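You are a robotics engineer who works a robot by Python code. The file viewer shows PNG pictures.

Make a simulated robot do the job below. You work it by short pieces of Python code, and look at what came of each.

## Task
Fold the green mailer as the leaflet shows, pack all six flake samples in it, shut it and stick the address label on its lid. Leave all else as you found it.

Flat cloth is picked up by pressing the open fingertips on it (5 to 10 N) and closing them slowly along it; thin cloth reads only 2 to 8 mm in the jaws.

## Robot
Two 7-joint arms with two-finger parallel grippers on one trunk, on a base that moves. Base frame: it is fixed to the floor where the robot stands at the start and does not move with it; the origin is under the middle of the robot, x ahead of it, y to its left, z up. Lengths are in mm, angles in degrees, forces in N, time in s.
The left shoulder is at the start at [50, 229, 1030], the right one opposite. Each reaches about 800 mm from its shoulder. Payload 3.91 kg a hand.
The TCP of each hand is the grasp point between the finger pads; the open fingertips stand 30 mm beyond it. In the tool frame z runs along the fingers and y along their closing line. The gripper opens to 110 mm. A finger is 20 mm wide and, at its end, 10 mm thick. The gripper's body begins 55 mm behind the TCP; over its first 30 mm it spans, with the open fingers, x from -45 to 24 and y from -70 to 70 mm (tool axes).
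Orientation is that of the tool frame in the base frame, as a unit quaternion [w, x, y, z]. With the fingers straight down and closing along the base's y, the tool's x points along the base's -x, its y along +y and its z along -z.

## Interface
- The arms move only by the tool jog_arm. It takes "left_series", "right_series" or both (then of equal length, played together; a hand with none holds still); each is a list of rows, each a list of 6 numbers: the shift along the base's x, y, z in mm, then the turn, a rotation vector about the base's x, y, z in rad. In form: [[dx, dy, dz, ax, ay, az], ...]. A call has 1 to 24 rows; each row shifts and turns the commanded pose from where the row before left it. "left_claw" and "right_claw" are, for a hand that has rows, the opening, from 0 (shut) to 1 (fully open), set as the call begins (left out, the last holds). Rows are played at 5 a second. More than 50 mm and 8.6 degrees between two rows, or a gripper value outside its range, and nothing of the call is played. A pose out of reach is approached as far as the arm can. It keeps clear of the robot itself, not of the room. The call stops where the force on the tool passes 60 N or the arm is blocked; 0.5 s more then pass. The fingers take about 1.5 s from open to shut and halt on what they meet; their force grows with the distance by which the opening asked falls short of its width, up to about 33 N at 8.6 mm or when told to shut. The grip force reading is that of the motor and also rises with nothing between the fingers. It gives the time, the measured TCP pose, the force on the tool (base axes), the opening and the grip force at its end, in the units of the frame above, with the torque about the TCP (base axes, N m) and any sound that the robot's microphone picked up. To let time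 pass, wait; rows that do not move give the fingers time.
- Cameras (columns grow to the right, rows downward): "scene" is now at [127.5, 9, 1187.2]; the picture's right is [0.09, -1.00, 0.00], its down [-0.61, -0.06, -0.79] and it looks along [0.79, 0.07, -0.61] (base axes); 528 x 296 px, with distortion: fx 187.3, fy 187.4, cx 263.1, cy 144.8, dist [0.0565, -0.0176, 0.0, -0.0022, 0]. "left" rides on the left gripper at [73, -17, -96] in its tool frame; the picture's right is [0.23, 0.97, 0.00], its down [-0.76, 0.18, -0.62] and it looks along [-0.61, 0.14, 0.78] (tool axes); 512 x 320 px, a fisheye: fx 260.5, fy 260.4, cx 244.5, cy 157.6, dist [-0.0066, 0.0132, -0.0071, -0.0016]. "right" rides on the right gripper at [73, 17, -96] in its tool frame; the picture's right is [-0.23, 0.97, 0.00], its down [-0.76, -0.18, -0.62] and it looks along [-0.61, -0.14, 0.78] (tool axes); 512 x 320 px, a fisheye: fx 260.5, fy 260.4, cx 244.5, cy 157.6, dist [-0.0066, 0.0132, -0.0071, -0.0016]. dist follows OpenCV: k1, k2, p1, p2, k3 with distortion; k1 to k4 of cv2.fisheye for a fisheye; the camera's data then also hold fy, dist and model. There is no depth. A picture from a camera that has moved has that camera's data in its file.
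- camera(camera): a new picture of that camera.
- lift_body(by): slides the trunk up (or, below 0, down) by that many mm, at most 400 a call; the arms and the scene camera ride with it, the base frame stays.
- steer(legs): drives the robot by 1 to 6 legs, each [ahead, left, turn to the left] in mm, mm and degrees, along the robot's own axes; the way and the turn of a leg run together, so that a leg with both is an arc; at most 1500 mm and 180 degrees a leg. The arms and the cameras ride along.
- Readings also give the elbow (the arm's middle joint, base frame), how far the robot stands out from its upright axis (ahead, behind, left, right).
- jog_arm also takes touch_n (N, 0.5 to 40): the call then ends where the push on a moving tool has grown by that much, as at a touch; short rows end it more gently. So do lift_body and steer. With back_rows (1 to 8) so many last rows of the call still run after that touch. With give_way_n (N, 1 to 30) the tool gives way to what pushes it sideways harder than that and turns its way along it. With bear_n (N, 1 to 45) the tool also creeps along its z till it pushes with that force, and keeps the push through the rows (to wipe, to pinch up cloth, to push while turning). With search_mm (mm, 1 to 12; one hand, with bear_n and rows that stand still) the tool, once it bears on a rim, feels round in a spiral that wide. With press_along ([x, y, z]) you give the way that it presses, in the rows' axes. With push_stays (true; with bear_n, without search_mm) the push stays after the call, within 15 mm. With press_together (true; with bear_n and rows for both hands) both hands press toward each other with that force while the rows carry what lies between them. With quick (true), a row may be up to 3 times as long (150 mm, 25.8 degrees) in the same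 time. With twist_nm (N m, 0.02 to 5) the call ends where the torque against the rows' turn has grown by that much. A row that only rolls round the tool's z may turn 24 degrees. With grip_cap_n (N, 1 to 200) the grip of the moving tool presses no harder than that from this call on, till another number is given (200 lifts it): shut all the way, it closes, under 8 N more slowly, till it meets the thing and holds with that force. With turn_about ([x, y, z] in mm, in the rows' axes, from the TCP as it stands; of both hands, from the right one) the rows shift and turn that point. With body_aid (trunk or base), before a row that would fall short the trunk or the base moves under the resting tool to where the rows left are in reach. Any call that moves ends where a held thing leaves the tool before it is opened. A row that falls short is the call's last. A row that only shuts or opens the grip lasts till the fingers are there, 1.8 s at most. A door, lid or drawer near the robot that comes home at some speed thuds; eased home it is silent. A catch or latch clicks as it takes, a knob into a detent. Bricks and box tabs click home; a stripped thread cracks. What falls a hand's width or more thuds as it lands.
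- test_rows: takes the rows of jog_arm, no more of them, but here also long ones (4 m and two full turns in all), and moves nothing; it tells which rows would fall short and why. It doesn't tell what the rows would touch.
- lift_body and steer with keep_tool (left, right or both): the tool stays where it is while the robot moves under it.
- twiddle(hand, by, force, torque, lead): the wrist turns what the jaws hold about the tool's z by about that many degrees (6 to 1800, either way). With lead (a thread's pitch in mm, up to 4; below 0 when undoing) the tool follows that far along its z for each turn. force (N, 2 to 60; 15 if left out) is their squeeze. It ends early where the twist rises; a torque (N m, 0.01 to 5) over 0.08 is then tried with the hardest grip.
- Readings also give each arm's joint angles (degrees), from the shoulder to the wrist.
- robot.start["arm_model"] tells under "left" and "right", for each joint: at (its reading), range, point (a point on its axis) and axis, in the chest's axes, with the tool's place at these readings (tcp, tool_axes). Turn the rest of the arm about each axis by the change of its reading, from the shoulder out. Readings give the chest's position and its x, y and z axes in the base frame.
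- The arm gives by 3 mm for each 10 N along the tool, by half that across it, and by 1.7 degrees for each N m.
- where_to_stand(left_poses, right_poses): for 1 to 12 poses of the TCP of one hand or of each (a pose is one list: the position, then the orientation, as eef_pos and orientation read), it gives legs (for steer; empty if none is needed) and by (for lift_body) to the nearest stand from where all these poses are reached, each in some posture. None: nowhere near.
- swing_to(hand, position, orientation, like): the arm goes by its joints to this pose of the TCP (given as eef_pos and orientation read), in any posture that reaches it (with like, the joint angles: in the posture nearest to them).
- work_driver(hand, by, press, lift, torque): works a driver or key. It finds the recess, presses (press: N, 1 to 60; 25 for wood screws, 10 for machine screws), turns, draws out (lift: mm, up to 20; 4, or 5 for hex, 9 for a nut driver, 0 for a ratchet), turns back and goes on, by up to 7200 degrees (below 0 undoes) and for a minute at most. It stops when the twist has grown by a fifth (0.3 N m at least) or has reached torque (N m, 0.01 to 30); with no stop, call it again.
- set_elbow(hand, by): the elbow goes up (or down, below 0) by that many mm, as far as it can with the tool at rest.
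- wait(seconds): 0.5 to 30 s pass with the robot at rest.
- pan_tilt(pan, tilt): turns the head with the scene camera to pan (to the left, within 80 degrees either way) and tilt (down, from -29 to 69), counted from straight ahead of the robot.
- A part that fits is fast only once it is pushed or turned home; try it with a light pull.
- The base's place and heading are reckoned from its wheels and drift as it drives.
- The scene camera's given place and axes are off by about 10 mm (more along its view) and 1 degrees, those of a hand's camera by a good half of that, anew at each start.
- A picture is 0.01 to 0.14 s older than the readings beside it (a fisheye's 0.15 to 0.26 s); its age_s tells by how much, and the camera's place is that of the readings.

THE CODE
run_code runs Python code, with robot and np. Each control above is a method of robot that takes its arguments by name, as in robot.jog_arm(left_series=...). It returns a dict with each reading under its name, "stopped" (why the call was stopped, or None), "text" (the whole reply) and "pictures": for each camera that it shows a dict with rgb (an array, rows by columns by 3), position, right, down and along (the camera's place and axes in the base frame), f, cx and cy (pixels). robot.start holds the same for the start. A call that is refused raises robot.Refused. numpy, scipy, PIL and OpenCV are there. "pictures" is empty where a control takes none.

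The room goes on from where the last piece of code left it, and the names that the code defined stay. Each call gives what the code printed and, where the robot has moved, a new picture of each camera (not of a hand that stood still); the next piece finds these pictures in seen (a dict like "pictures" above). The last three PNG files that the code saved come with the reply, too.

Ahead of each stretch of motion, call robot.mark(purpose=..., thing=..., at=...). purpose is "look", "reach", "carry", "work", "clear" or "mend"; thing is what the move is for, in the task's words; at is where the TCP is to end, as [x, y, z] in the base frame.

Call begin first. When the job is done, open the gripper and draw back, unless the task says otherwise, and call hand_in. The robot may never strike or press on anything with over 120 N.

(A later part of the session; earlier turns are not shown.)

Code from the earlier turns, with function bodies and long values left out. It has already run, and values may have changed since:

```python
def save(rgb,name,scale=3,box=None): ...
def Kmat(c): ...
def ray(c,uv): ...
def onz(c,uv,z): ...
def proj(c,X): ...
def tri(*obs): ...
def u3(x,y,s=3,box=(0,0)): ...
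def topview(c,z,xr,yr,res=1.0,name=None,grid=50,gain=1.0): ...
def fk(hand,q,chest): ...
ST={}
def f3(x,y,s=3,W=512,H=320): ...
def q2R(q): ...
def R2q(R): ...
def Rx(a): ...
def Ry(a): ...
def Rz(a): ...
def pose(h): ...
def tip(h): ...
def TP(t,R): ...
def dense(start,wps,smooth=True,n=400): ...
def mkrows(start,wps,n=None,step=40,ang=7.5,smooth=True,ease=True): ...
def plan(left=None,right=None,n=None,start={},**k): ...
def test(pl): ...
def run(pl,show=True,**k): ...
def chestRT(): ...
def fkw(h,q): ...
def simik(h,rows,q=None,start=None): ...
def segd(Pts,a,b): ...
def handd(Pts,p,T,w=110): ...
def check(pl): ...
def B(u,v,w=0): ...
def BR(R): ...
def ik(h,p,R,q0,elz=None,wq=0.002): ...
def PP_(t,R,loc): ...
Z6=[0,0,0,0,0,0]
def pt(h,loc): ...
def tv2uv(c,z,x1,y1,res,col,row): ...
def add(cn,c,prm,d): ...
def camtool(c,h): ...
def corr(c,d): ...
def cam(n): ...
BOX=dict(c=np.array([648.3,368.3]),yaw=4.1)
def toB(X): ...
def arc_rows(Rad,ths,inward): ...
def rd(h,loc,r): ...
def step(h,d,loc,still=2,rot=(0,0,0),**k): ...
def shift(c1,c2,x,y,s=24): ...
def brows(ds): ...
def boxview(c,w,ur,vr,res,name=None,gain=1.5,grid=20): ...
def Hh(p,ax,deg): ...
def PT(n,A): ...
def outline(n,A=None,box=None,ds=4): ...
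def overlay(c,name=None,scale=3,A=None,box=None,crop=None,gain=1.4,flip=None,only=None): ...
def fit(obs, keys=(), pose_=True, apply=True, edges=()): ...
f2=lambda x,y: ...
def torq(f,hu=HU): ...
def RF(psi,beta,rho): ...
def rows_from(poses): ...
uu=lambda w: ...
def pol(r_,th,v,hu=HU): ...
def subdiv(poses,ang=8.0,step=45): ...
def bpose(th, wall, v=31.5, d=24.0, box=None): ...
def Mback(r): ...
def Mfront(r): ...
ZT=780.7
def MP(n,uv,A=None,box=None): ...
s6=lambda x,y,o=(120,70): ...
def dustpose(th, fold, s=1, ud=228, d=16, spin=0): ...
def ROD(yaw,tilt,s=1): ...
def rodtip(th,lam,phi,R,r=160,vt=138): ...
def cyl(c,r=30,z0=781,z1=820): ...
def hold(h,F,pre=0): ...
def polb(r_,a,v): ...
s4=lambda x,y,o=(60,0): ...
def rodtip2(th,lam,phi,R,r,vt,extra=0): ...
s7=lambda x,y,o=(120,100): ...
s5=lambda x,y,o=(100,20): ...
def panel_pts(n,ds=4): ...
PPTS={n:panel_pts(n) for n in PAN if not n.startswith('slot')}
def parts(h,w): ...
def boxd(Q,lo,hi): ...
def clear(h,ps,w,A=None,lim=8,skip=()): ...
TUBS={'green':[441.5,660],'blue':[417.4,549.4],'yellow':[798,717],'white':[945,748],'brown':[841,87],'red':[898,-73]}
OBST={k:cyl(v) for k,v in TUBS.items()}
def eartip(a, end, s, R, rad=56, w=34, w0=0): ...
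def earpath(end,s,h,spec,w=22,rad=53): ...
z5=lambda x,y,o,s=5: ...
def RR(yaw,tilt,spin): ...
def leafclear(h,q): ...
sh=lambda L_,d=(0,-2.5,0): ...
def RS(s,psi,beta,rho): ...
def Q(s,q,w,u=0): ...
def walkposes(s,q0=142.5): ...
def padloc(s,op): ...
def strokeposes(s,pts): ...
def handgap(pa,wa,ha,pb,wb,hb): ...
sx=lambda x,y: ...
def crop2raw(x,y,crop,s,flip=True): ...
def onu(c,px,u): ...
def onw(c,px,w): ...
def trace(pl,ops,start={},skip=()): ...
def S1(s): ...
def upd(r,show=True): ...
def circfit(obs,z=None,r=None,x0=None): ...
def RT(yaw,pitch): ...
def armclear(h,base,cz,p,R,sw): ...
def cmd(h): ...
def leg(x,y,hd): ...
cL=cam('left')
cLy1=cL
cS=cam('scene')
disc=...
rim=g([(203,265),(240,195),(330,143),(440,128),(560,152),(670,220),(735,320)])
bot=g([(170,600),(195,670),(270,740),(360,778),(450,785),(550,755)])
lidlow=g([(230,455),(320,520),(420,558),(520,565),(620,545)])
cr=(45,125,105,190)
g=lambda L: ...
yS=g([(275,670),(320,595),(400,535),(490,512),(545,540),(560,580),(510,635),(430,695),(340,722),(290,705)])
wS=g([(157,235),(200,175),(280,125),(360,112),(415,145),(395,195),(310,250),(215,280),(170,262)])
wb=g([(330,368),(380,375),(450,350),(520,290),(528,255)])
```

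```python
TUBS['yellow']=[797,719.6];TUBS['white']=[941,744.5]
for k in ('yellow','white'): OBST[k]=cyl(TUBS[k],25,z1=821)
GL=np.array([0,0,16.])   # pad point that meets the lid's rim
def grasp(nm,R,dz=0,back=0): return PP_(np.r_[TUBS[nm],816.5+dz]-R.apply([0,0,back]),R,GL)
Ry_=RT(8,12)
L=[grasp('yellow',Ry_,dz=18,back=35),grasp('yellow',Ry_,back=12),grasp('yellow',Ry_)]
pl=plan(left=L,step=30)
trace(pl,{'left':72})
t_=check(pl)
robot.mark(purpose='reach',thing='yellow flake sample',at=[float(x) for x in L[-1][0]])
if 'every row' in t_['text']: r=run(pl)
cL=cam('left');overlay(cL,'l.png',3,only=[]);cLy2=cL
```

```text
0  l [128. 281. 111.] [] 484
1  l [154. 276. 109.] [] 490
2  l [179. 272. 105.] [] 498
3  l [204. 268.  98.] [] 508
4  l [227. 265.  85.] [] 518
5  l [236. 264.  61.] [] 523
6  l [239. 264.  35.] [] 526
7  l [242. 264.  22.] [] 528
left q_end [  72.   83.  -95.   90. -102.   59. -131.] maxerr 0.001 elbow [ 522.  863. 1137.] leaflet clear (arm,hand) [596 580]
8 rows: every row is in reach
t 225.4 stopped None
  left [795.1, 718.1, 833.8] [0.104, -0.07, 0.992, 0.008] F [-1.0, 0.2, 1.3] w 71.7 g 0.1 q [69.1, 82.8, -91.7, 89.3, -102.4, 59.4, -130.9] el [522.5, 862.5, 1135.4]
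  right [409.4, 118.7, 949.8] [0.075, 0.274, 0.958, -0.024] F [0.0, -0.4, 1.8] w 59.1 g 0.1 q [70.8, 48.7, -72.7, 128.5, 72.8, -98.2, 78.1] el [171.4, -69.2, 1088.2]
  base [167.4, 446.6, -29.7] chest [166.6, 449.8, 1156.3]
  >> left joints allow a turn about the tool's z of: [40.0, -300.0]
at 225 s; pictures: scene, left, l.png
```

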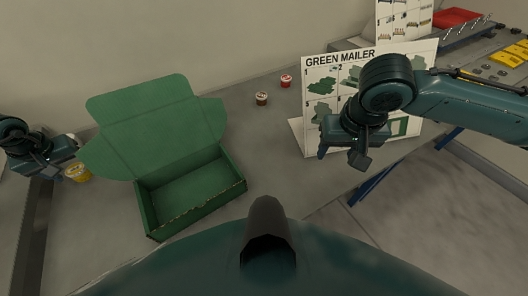

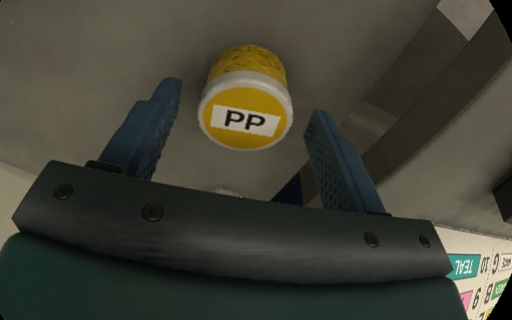

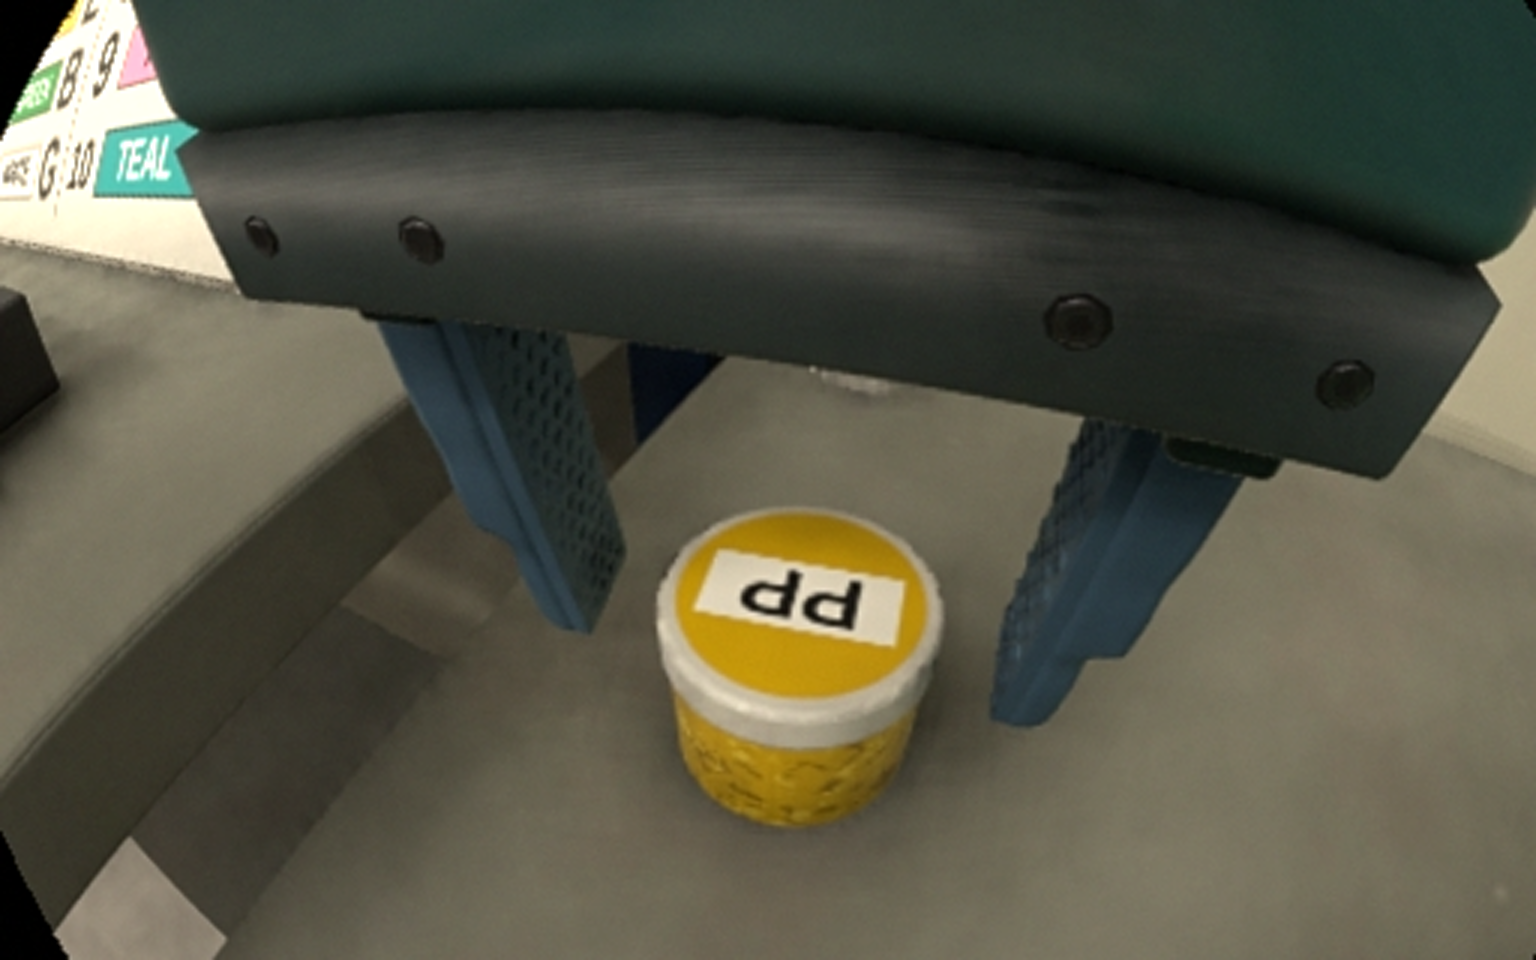

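```python
g3=lambda L:[f3(x,y) for x,y in L]
disc2=g3([(678,600),(705,545),(750,520),(800,514),(870,530),(915,570),(927,615),(900,668),(850,692),(795,698),(730,680),(690,640)])
bot2=g3([(683,760),(715,800),(790,827),(860,808),(895,775)])
print(circfit([(cLy2,disc2),(cLy1,disc)]),circfit([(cLy2,bot2)],ZT),circfit([(cLy2,disc2)],821))
# neighbour's top edge: same line in two pictures
def plane(c,a,b):
    n=np.cross(ray(c,a)[0],ray(c,b)[0]);n/=np.linalg.norm(n);return n,n@np.array(c['position'])
for z in (820,827,835): print(z,onz(cLy2,g3([(5,795),(410,403)]),z).round(0).tolist(),onz(cLy1,g3([(320,945),(820,370)]),z).round(0).tolist(),onz(cS,[u3(35,860),u3(128,378)],z).round(0).tolist())
print('own edge',onz(cLy2,g3([(230,935),(725,360)]),ZT).round(0))
def slot(u,v,R,dw=0): return PP_(B(u,v,816.5-ZT+3+dw),R,GL)
Rb=RT(BOX['yaw'],12)
L=[grasp('yellow',Ry_,dz=25),PP_([760,722,900],Ry_,GL),PP_([670,715,925],Rb,GL),PP_([612,665,925],Rb,GL),PP_([605,560,922],Rb,GL),slot(36,-50,Rb,85),slot(42,-61,Rb,50),slot(42,-61,Rb,3)]
pl=plan(left=L,step=42)
del OBST['yellow']
trace(pl,{'left':50})
t_=check(pl)
```

```text
(array([803. , 718.4,  21.4, 815.5]), np.float64(1.9)) (array([799.2, 716.5,  22.9, 818. ]), np.float64(0.1)) (array([797.4, 715.4,  19.9, 818. ]), np.float64(0.2))
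820 [[692.0, 819.0, 820.0], [815.0, 820.0, 820.0]] [[582.0, 813.0, 820.0], [887.0, 809.0, 820.0]] [[537.0, 811.0, 820.0], [1043.0, 810.0, 820.0]]
827 [[694.0, 809.0, 827.0], [808.0, 810.0, 827.0]] [[583.0, 808.0, 827.0], [875.0, 804.0, 827.0]] [[533.0, 804.0, 827.0], [1031.0, 804.0, 827.0]]
835 [[696.0, 798.0, 835.0], [799.0, 798.0, 835.0]] [[583.0, 803.0, 835.0], [861.0, 799.0, 835.0]] [[528.0, 797.0, 835.0], [1018.0, 797.0, 835.0]]
own edge [[704. 791. 781.]
 [922. 790. 781.]]
0  l [242. 264.  45.] [] 527
1  l [227. 267.  83.] [] 521
2  l [196. 269. 110.] [] 508
3  l [157. 269. 124.] [] 494
4  l [116. 267. 131.] [] 481
5  l [ 78. 250. 131.] [] 455
6  l [ 53. 218. 131.] [] 417
7  l [ 47. 176. 130.] [] 375
8  l [ 42. 135. 128.] [] 334
9  l [ 40.  93. 127.] [] 293
10  l [ 38.  51. 125.] [] 253
11  l [ 37.  10. 122.] [] 213
12  l [ 38. -32. 116.] [] 176
13  l [ 43. -59.  90.] [] 155
14  l [ 45. -61.  49.] [] 155
15  l [ 45. -61.  28.] [] 158
left q_end [  70.   41.  -91.  112. -121.   86.  -74.] maxerr 0.0 elbow [ 617.  676. 1070.] leaflet clear (arm,hand) [279 227]
16 rows: every row is in reach
at 225 s; pictures: scene
```

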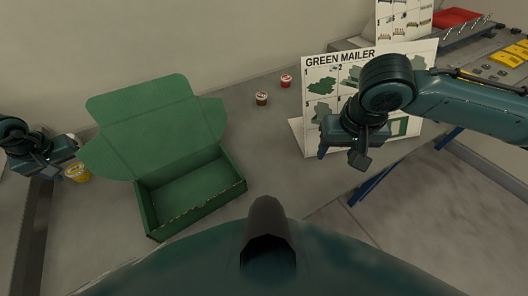

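```python
def armbox(h,q,A=None):
    pts,tcp,T,ax=fkw(h,q);X=np.vstack([MP(n,PPTS[n],A) for n in ('lid','tuck','dustL','dustR')]+[OBST['chart'],OBST['nbr']])
    return round(min(segd(X,pts[1],pts[3])-58,segd(X,pts[3],pts[3]*.6+pts[5]*.4)-50,segd(X,pts[3],pts[5])-42))
_check0=check
def check(pl):
    for k,v in pl.items():
        h=k.split('_')[0];print(h,'arm-box',min(armbox(h,x[0]) for x in simik(h,v)))
    return _check0(pl)
t_=check(pl)
r=upd(robot.jog_arm(left_series=[Z6],left_claw=0.0,grip_cap_n=15));
cLg=cam('left');overlay(cLg,'l0.png',2,only=[])
if 45<ST['left_gripper_width']<53 and 'every row' in t_['text']:
    robot.mark(purpose='carry',thing='yellow flake sample into the mailer',at=[float(x) for x in L[-1][0]])
    r=run(pl);rd('left',GL,r)
cL=cam('left');overlay(cL,'l.png',3)
cS=cam('scene');overlay(cS,'s.png',5,crop=(40,60,280,250))
```

```text
left arm-box 58
left q_end [  70.   41.  -91.  112. -121.   86.  -74.] maxerr 0.0 elbow [ 617.  676. 1070.] leaflet clear (arm,hand) [279 227]
16 rows: every row is in reach
t 227.0 stopped None
  left [793.7, 718.2, 833.9] [0.104, -0.07, 0.992, 0.008] F [-0.2, 0.4, -0.2] w 48.0 g 12.9 q [69.1, 82.9, -91.7, 89.5, -102.5, 59.3, -130.8] el [520.3, 862.8, 1133.4]
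  right [409.4, 118.6, 949.8] [0.075, 0.274, 0.958, -0.024] F [-0.1, 0.9, 0.3] w 59.1 g 0.0 q [70.8, 48.7, -72.7, 128.5, 72.8, -98.2, 78.1] el [171.4, -69.2, 1088.2]
  base [167.4, 446.6, -29.7] chest [166.6, 449.8, 1156.3]
  >> left_mean force: [0.14, -0.07, 0.11]
  >> right_mean force: [0.07, 0.07, 0.2]
  >> left joints allow a turn about the tool's z of: [40.0, -300.0]
t 230.6 stopped None
  left [612.9, 382.2, 837.4] [0.104, -0.027, 0.994, 0.002] F [-0.2, 1.0, 0.4] w 48.0 g 12.3 q [72.1, 41.2, -94.0, 112.2, -120.2, 84.1, -72.7] el [622.0, 673.1, 1077.9]
  right [409.4, 118.7, 949.9] [0.075, 0.274, 0.958, -0.023] F [0.2, 0.4, -0.1] w 59.1 g 0.0 q [71.0, 48.7, -72.5, 128.5, 73.0, -98.4, 78.1] el [169.1, -68.7, 1087.5]
  base [167.4, 446.6, -29.7] chest [166.0, 450.1, 1153.8]
  >> left joints allow a turn about the tool's z of: [110.0, -280.0]
left pt [ 39.29 -62.37  41.05] F(box) [-0.1  1.   0.4]
at 231 s; pictures: scene, left, l0.png, l.png, s.png
```

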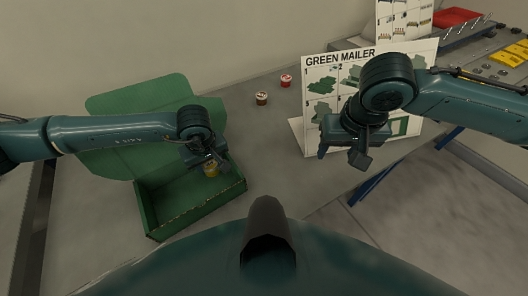

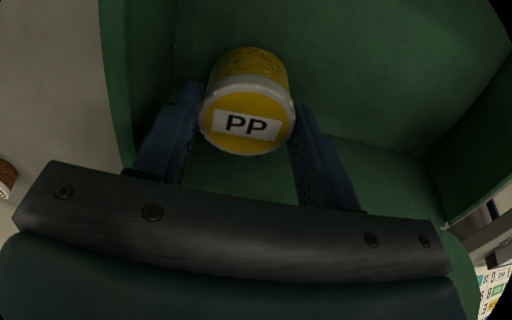

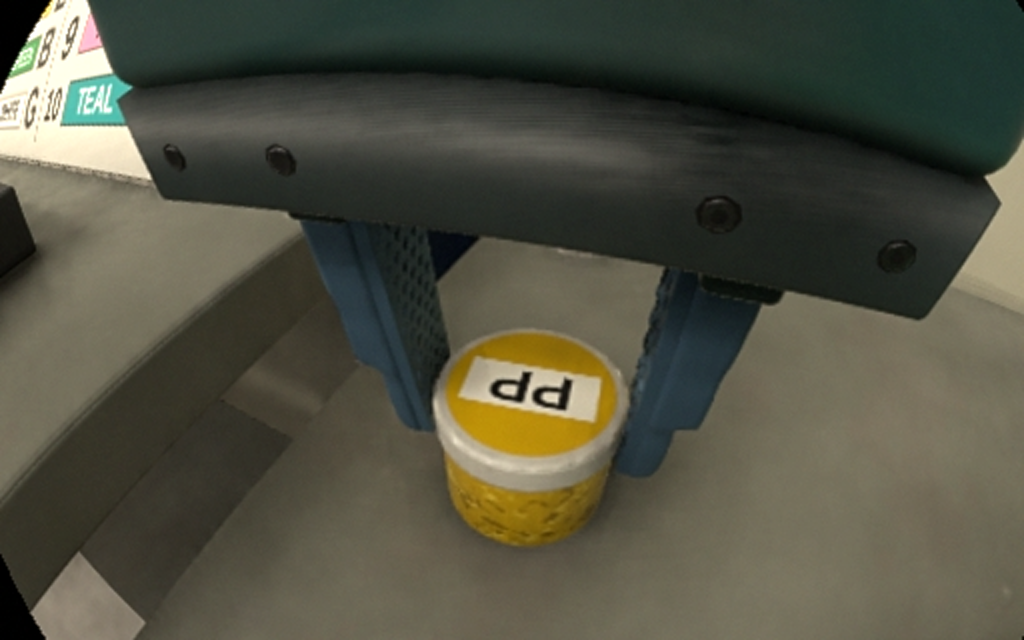

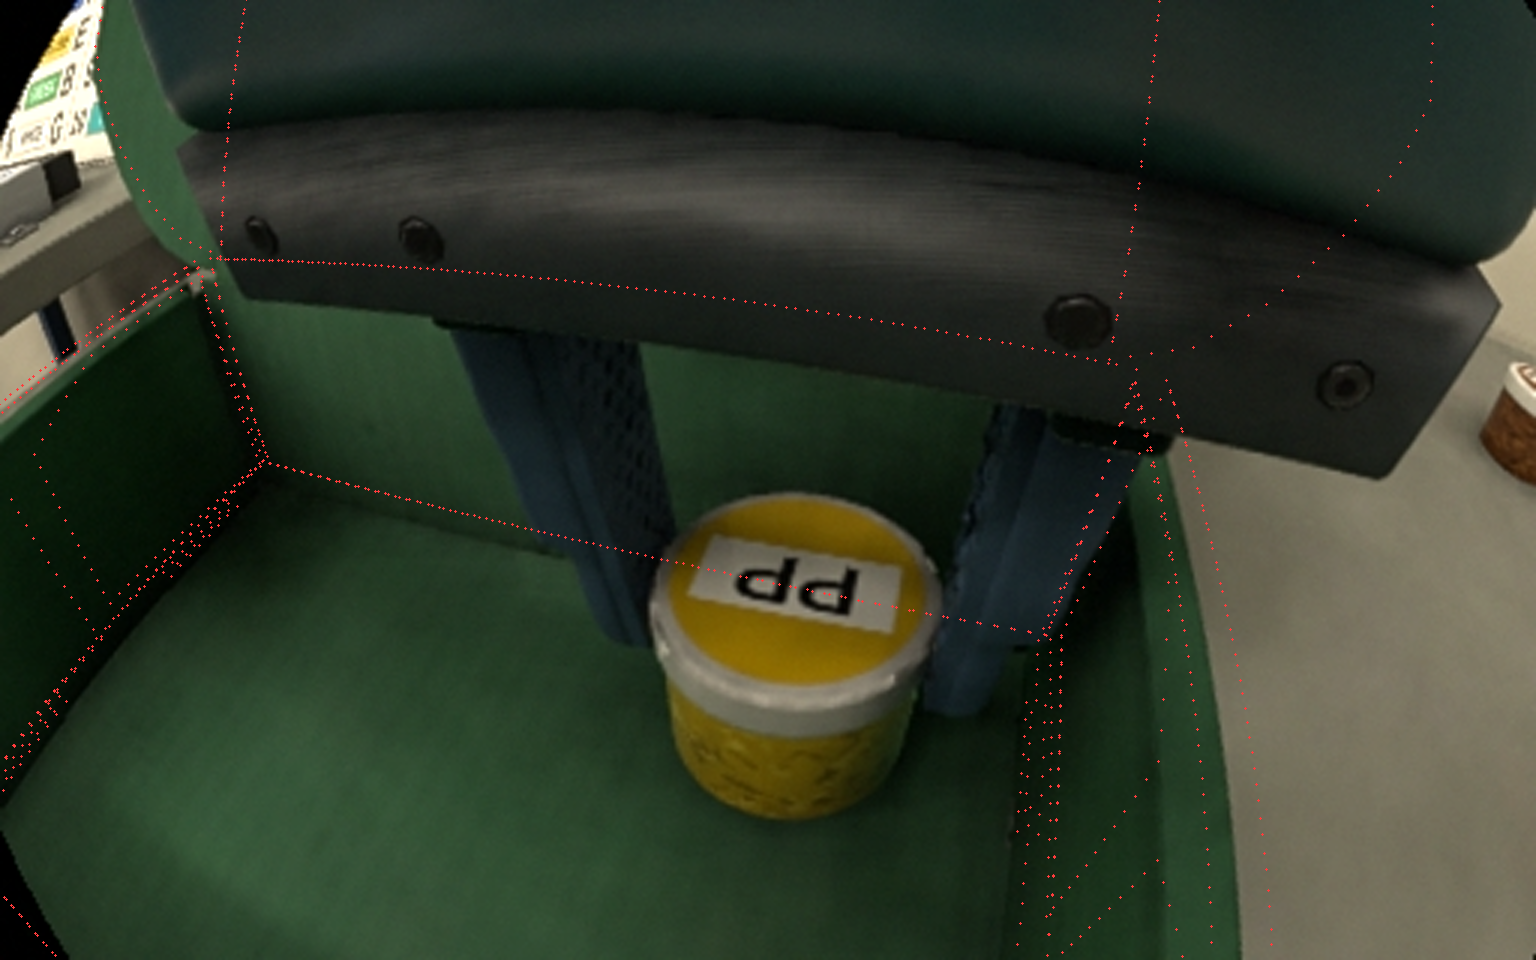

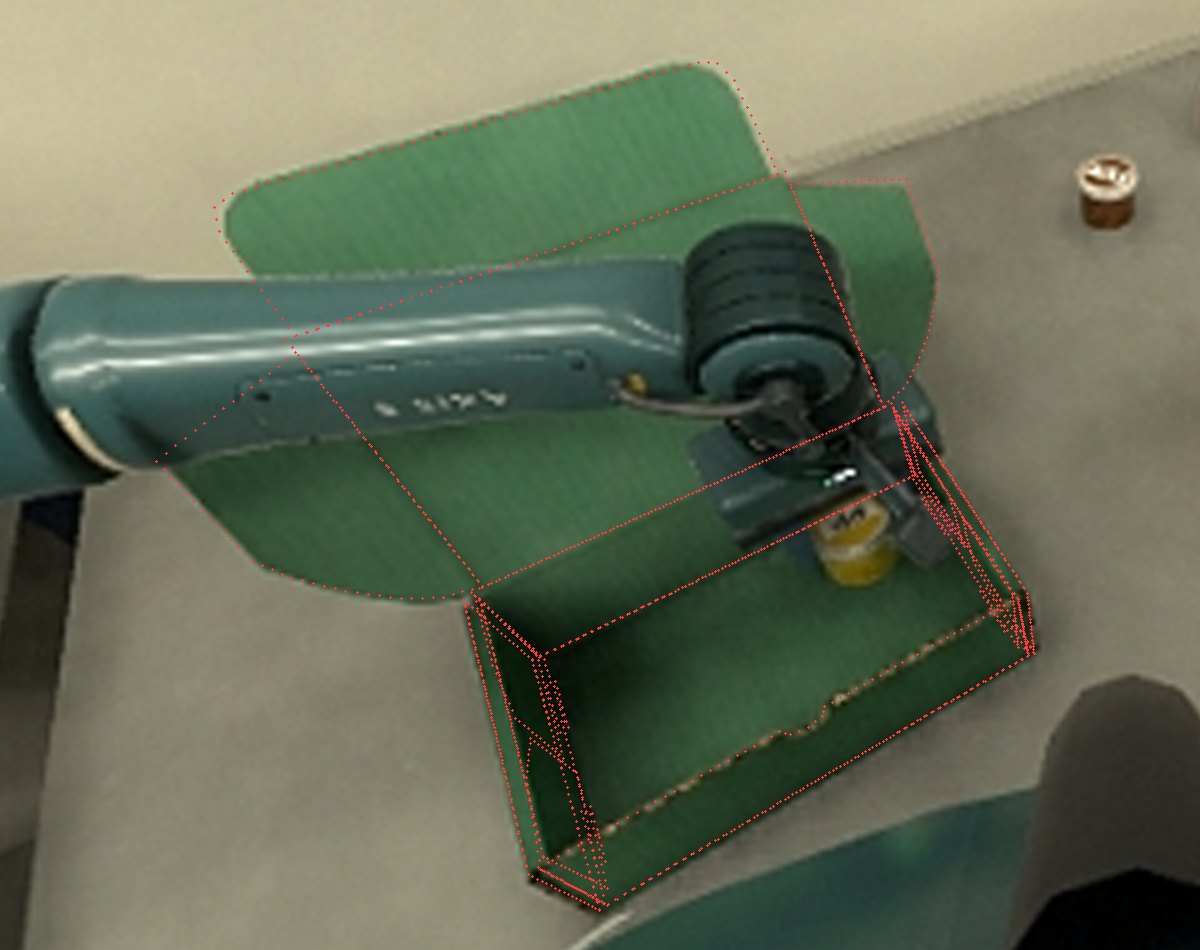

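```python
r=upd(robot.jog_arm(left_series=brows([[1,0,-2.5]])+[Z6]),False);rd('left',GL,r)
PLACED={'yellow':toB(pt('left',GL))[:2]}
robot.mark(purpose='clear',thing='yellow flake sample',at=[float(x) for x in slot(36,-55,Rb,75)[0]])
r=upd(robot.jog_arm(left_series=[Z6],left_claw=57/110),False);print(ST['left_gripper_width'])
Rw=RT(11,22);TUBS['white']=[942,742.5]
L=[slot(38,-62,Rb,35),slot(36,-45,Rb,78),PP_([605,560,915],Rb,GL),PP_([612,665,915],Rb,GL),PP_([690,722,910],RT(7,15),GL),PP_([820,730,885],RT(10,20),GL),grasp('white',Rw,dz=10,back=45)]
pl=plan(left=L,step=45)
trace(pl,{'left':66})
t_=check(pl)
pl2=plan(left=[grasp('white',Rw)],start={'left':L[-1]});print(robot.test_rows(left_series=[[float(x) for x in np.r_[grasp('white',Rw)[0]-pose('left')[0],(Rw*pose('left')[1].inv()).as_rotvec()]]])['text'])
```

```text
left pt [ 39.55 -61.92  40.95] F(box) [-2.1 -1.4  4.3] 
56.9
0  l [ 42. -62.  47.] ['tip-/strR:8', 'tip-/inR:7', 'fin-/ebR:5', 'fin-/strR:2', 'fin-/inR:2'] 153
1  l [ 40. -55.  89.] [] 156
2  l [ 38. -21. 110.] [] 186
3  l [ 38.  22. 116.] [] 225
4  l [ 39.  64. 119.] [] 266
5  l [ 41. 107. 121.] [] 307
6  l [ 44. 150. 121.] [] 350
7  l [ 49. 193. 121.] [] 392
8  l [ 61. 234. 120.] [] 433
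9  l [ 96. 260. 119.] [] 463
10  l [137. 273. 116.] [] 484
11  l [180. 274. 109.] [] 499
12  l [223. 274. 100.] [] 514
13  l [266. 274.  91.] [] 532
14  l [309. 275.  84.] [] 555
15  l [352. 276.  78.] [] 579
16  l [373. 277.  75.] [] 592
left arm-box 70
left q_end [  77.   70.  -90.   62. -101.   59. -143.] maxerr 0.0 elbow [ 569.  811. 1126.] leaflet clear (arm,hand) [282 227]
17 rows: every row is in reach
every row is in reach
at 232 s; pictures: scene, left
```

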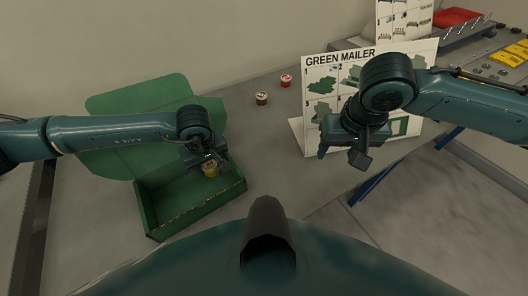

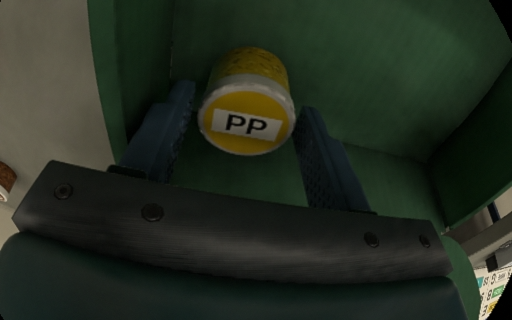

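```python
def run2(pl,k,**kw):
    r=run({a:v[:k] for a,v in pl.items()},show=False)
    if not r['stopped']: r=run({a:v[k:] for a,v in pl.items()},**kw)
    return r
robot.mark(purpose='reach',thing='white flake sample',at=[float(x) for x in grasp('white',Rw)[0]])
r=run2(pl,2,left_claw=68/110)
cL=cam('left');overlay(cL,'l.png',3,only=[]);cLw=cL
cS=cam('scene');overlay(cS,'s.png',5,crop=(40,60,280,250))
```

```text
t 236.6 stopped None
  left [923.9, 741.7, 883.2] [0.189, -0.094, 0.977, 0.018] F [1.2, -0.4, -0.2] w 67.7 g 0.2 q [72.5, 68.8, -84.9, 58.9, -102.2, 58.6, -144.7] el [570.0, 809.0, 1126.9]
  right [409.4, 118.6, 949.7] [0.075, 0.274, 0.958, -0.024] F [-0.2, 0.0, 0.2] w 59.1 g 0.1 q [69.8, 48.8, -73.5, 128.3, 71.3, -97.3, 77.9] el [168.2, -68.7, 1094.6]
  base [167.4, 446.6, -29.7] chest [167.2, 448.7, 1164.3]
  >> left joints allow a turn about the tool's z of: [20.0, -310.0]
at 237 s; pictures: scene, left, l.png, s.png
```

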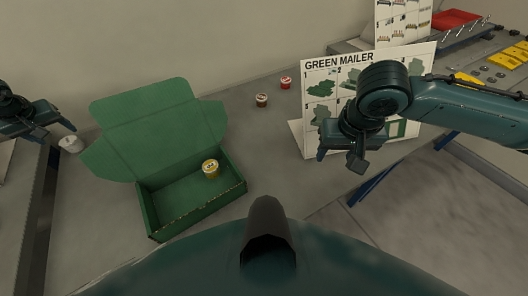

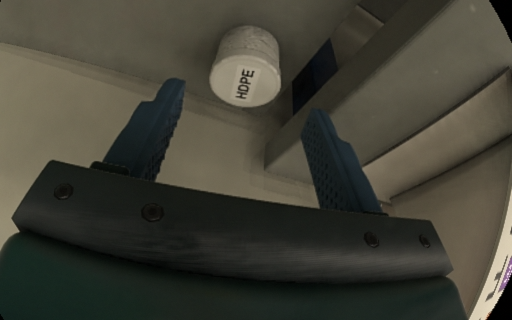

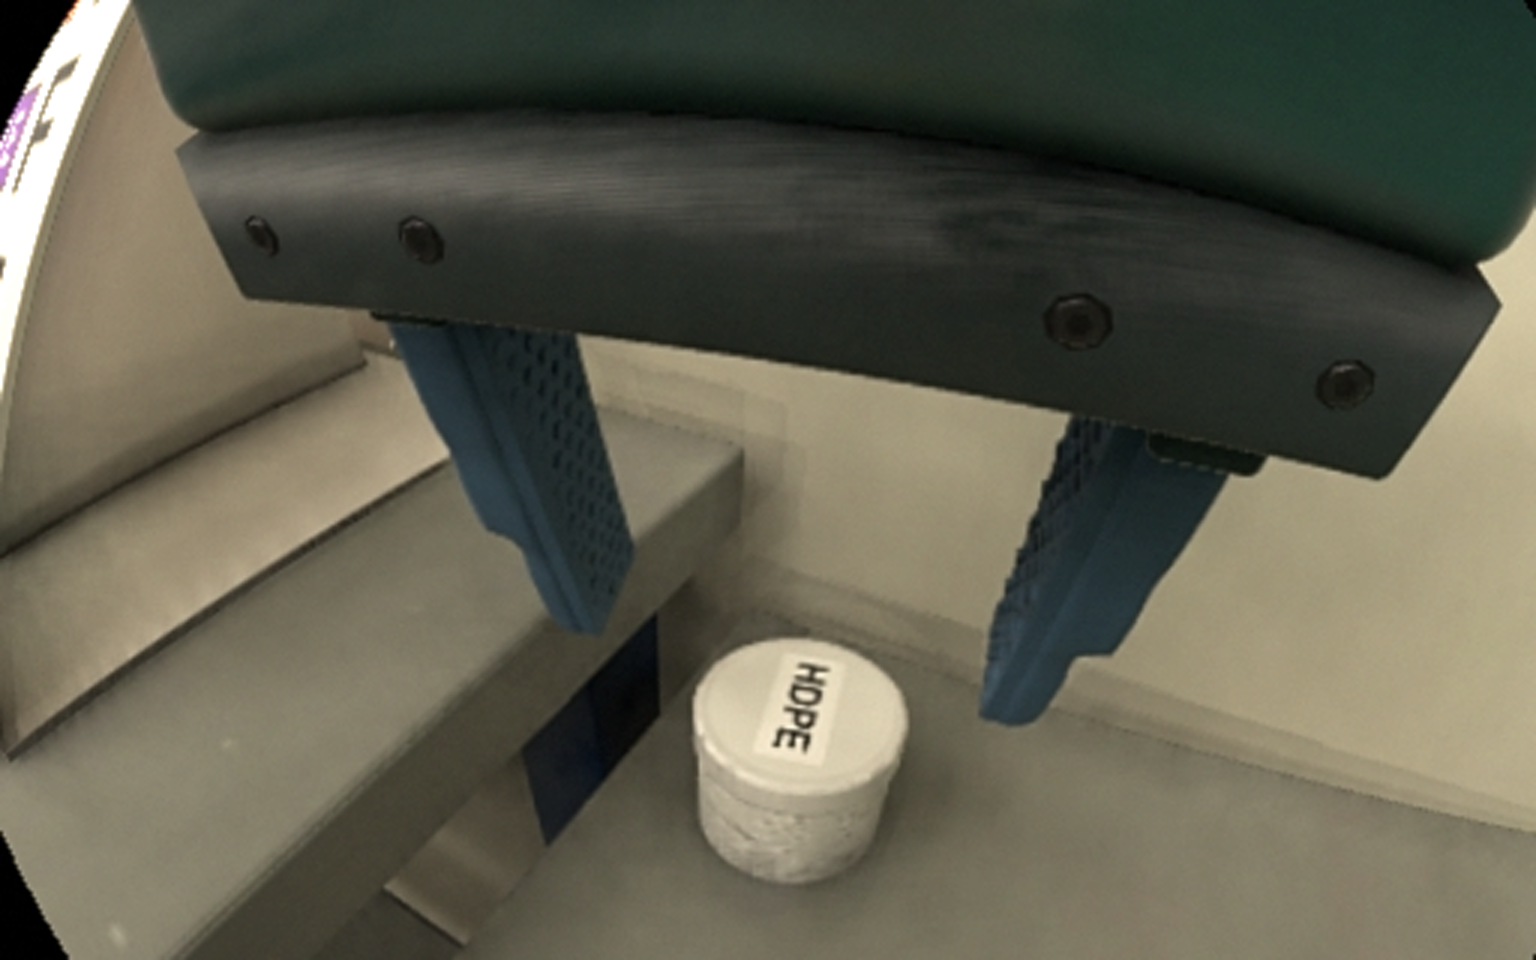

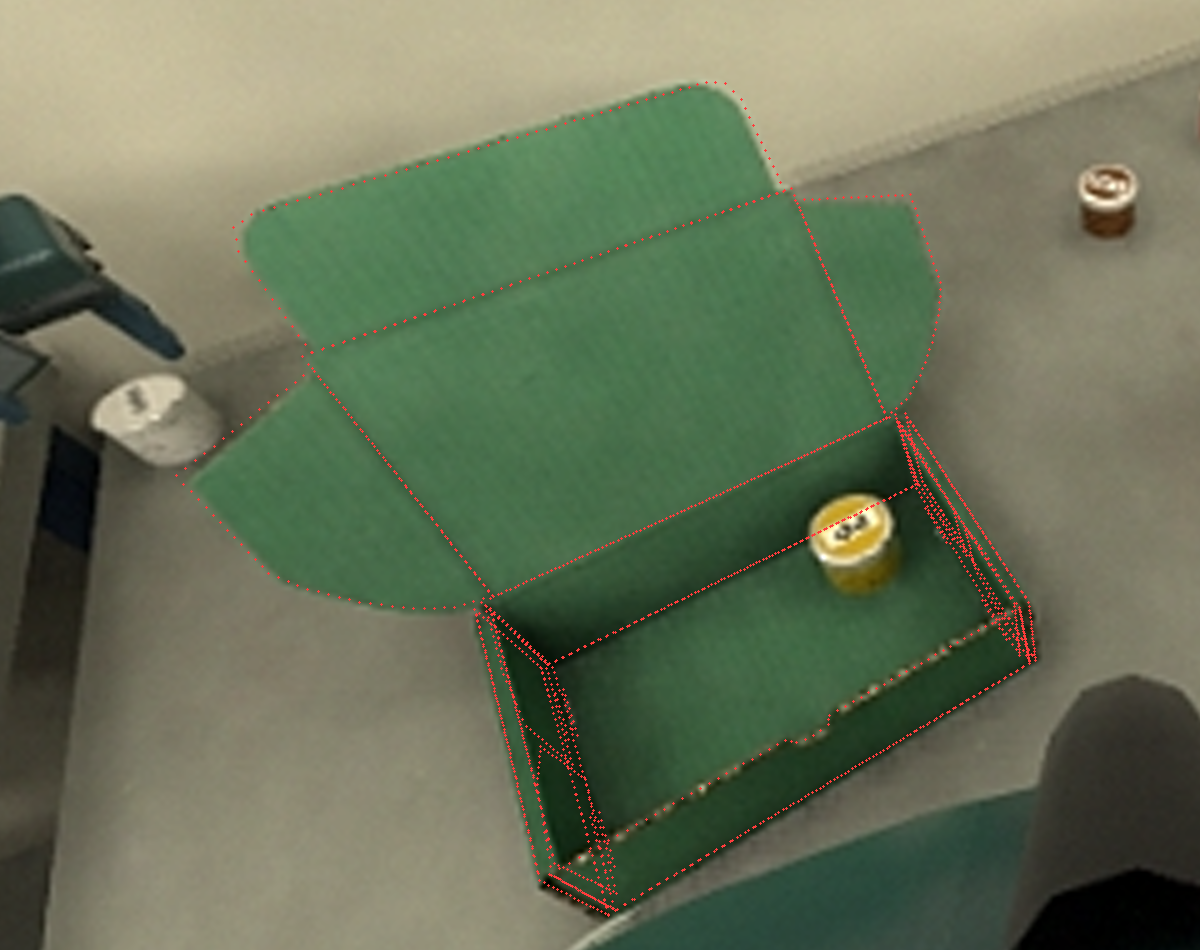

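```python
rimw=g3([(694,712),(712,670),(750,646),(797,638),(850,648),(893,680),(909,722)])
botw=g3([(703,830),(735,868),(790,884),(840,872),(872,845)])
print(circfit([(cLw,rimw)],820.5),circfit([(cLw,botw)],ZT),circfit([(cLw,rimw)],r=24.3))
c_=circfit([(cLw,rimw)],820.5)[0][:2]*.5+circfit([(cLw,botw)],ZT)[0][:2]*.5
TUBS['white']=list(c_);OBST.pop('white',None);OBST['yellow']=cyl(B(*PLACED['yellow'])[:2],25,784,824)
pl=plan(left=[grasp('white',Rw,dz=2,back=20),grasp('white',Rw)],step=22)
trace(pl,{'left':68});t_=check(pl)
Rb2=RT(BOX['yaw'],22)
L=[grasp('white',Rw,dz=30,back=5),PP_([860,735,890],RT(10,20),GL),PP_([720,722,920],RT(7,14),GL),PP_([625,690,922],RT(4,11),GL),PP_([605,600,922],RT(3,11),GL),slot(40,70,RT(3.2,15),85),slot(40,61,RT(3.2,21),45),slot(40,61,Rb2,3)]
pl2=plan(left=L,step=42,start={'left':grasp('white',Rw)})
trace(pl2,{'left':48},{'left':grasp('white',Rw)})
t2=check({'left_series':pl['left_series']+pl2['left_series']})
```

```text
(array([949.5, 745.8,  23.8, 818. ]), np.float64(0.4)) (array([950.8, 746.6,  23.3, 818. ]), np.float64(0.3)) (array([951.9, 746.6,  27. , 817.9]), np.float64(0.4))
0  l [382. 281.  66.] [] 600
1  l [389. 282.  49.] ['tip+/nbr:2'] 606
2  l [395. 282.  32.] ['tip+/nbr:-0', 'fin+/nbr:4'] 612
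3  l [398. 283.  23.] ['tip+/nbr:-1', 'fin+/nbr:-3'] 615
left arm-box 108
left q_end [  67.   60.  -85.   43.  -97.   52. -152.] maxerr 0.001 elbow [ 590.  769. 1100.] leaflet clear (arm,hand) [597 625]
4 rows: every row is in reach
0  l [398. 283.  43.] [] 613
1  l [378. 281.  74.] [] 599
2  l [340. 279.  87.] [] 576
3  l [301. 276.  98.] [] 554
4  l [261. 275. 109.] [] 535
5  l [221. 274. 119.] [] 517
6  l [181. 272. 125.] [] 501
7  l [140. 268. 126.] [] 484
8  l [100. 260. 127.] [] 466
9  l [ 65. 240. 128.] [] 441
10  l [ 51. 203. 128.] [] 402
11  l [ 44. 163. 128.] [] 363
12  l [ 43. 123. 125.] [] 323
13  l [ 43.  84. 117.] [] 284
14  l [44. 63. 89.] [] 264
15  l [45. 61. 49.] [] 257
16  l [45. 61. 29.] [] 257
left arm-box 99
left q_end [  63.   64.  -95.  132. -141.   83.  -71.] maxerr 0.001 elbow [ 577.  788. 1092.] leaflet clear (arm,hand) [397 344]
21 rows: every row is in reach
at 237 s; pictures: scene
```

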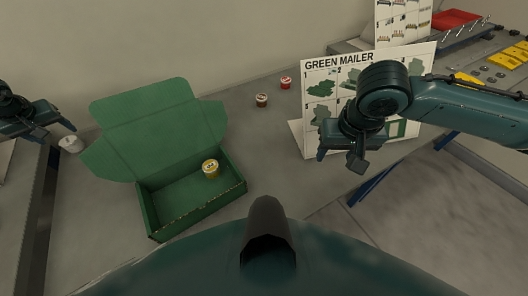

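```python
e=[onz(cLw,g3([(185,958),(743,447)]),z).round(0).tolist() for z in (827,832,837)];print(e)
if min(e[1][0][1],e[1][1][1])>796:
    r=run(pl,left_claw=61/110)
    cL=cam('left');overlay(cL,'l0.png',2,only=[])
    r=upd(robot.jog_arm(left_series=[Z6],left_claw=0.0),False);print(ST['left_gripper_width'],ST['left_grasp_force'],ST['left_force'])
    if 45<ST['left_gripper_width']<53:
        robot.mark(purpose='carry',thing='white flake sample into the mailer',at=[float(x) for x in L[-1][0]])
        r=run(pl2);rd('left',GL,r)
cL=cam('left');overlay(cL,'l.png',3)
cS=cam('scene');overlay(cS,'s.png',5,crop=(40,60,280,250))
```

```text
[[[827.0, 807.0, 827.0], [1043.0, 809.0, 827.0]], [[827.0, 802.0, 832.0], [1034.0, 805.0, 832.0]], [[828.0, 798.0, 837.0], [1025.0, 801.0, 837.0]]]
t 237.8 stopped None
  left [942.3, 744.6, 830.2] [0.19, -0.094, 0.977, 0.018] F [0.6, 0.6, 0.4] w 60.9 g 0.0 q [67.0, 60.1, -84.3, 43.4, -97.8, 52.1, -152.1] el [591.0, 768.9, 1099.4]
  right [409.4, 118.6, 949.8] [0.075, 0.274, 0.958, -0.024] F [0.4, -0.9, 0.3] w 59.1 g 0.0 q [69.8, 48.8, -73.5, 128.3, 71.3, -97.3, 77.9] el [168.2, -68.7, 1094.6]
  base [167.4, 446.6, -29.7] chest [167.2, 448.8, 1164.3]
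  >> left joints allow a turn about the tool's z of: [20.0, -320.0]
47.9 13.0 [-1.0, 0.1, 0.2]
t 242.8 stopped None
  left [600.9, 507.9, 837.6] [0.193, -0.028, 0.981, 0.004] F [-0.7, -0.1, -0.3] w 47.9 g 12.4 q [60.2, 63.7, -93.7, 132.1, -142.4, 83.5, -71.0] el [572.8, 791.7, 1089.6]
  right [409.4, 118.6, 949.7] [0.075, 0.274, 0.958, -0.023] F [0.2, -0.5, 0.3] w 59.1 g 0.0 q [69.4, 48.8, -73.8, 128.2, 70.7, -96.9, 77.8] el [169.0, -67.2, 1095.5]
  base [167.4, 446.6, -29.7] chest [165.9, 449.5, 1168.2]
  >> left joints allow a turn about the tool's z of: [110.0, -280.0]
left pt [37.1  63.8  42.09] F(box) [-0.7 -0.1 -0.3]
at 243 s; pictures: scene, left, l0.png, l.png, s.png
```

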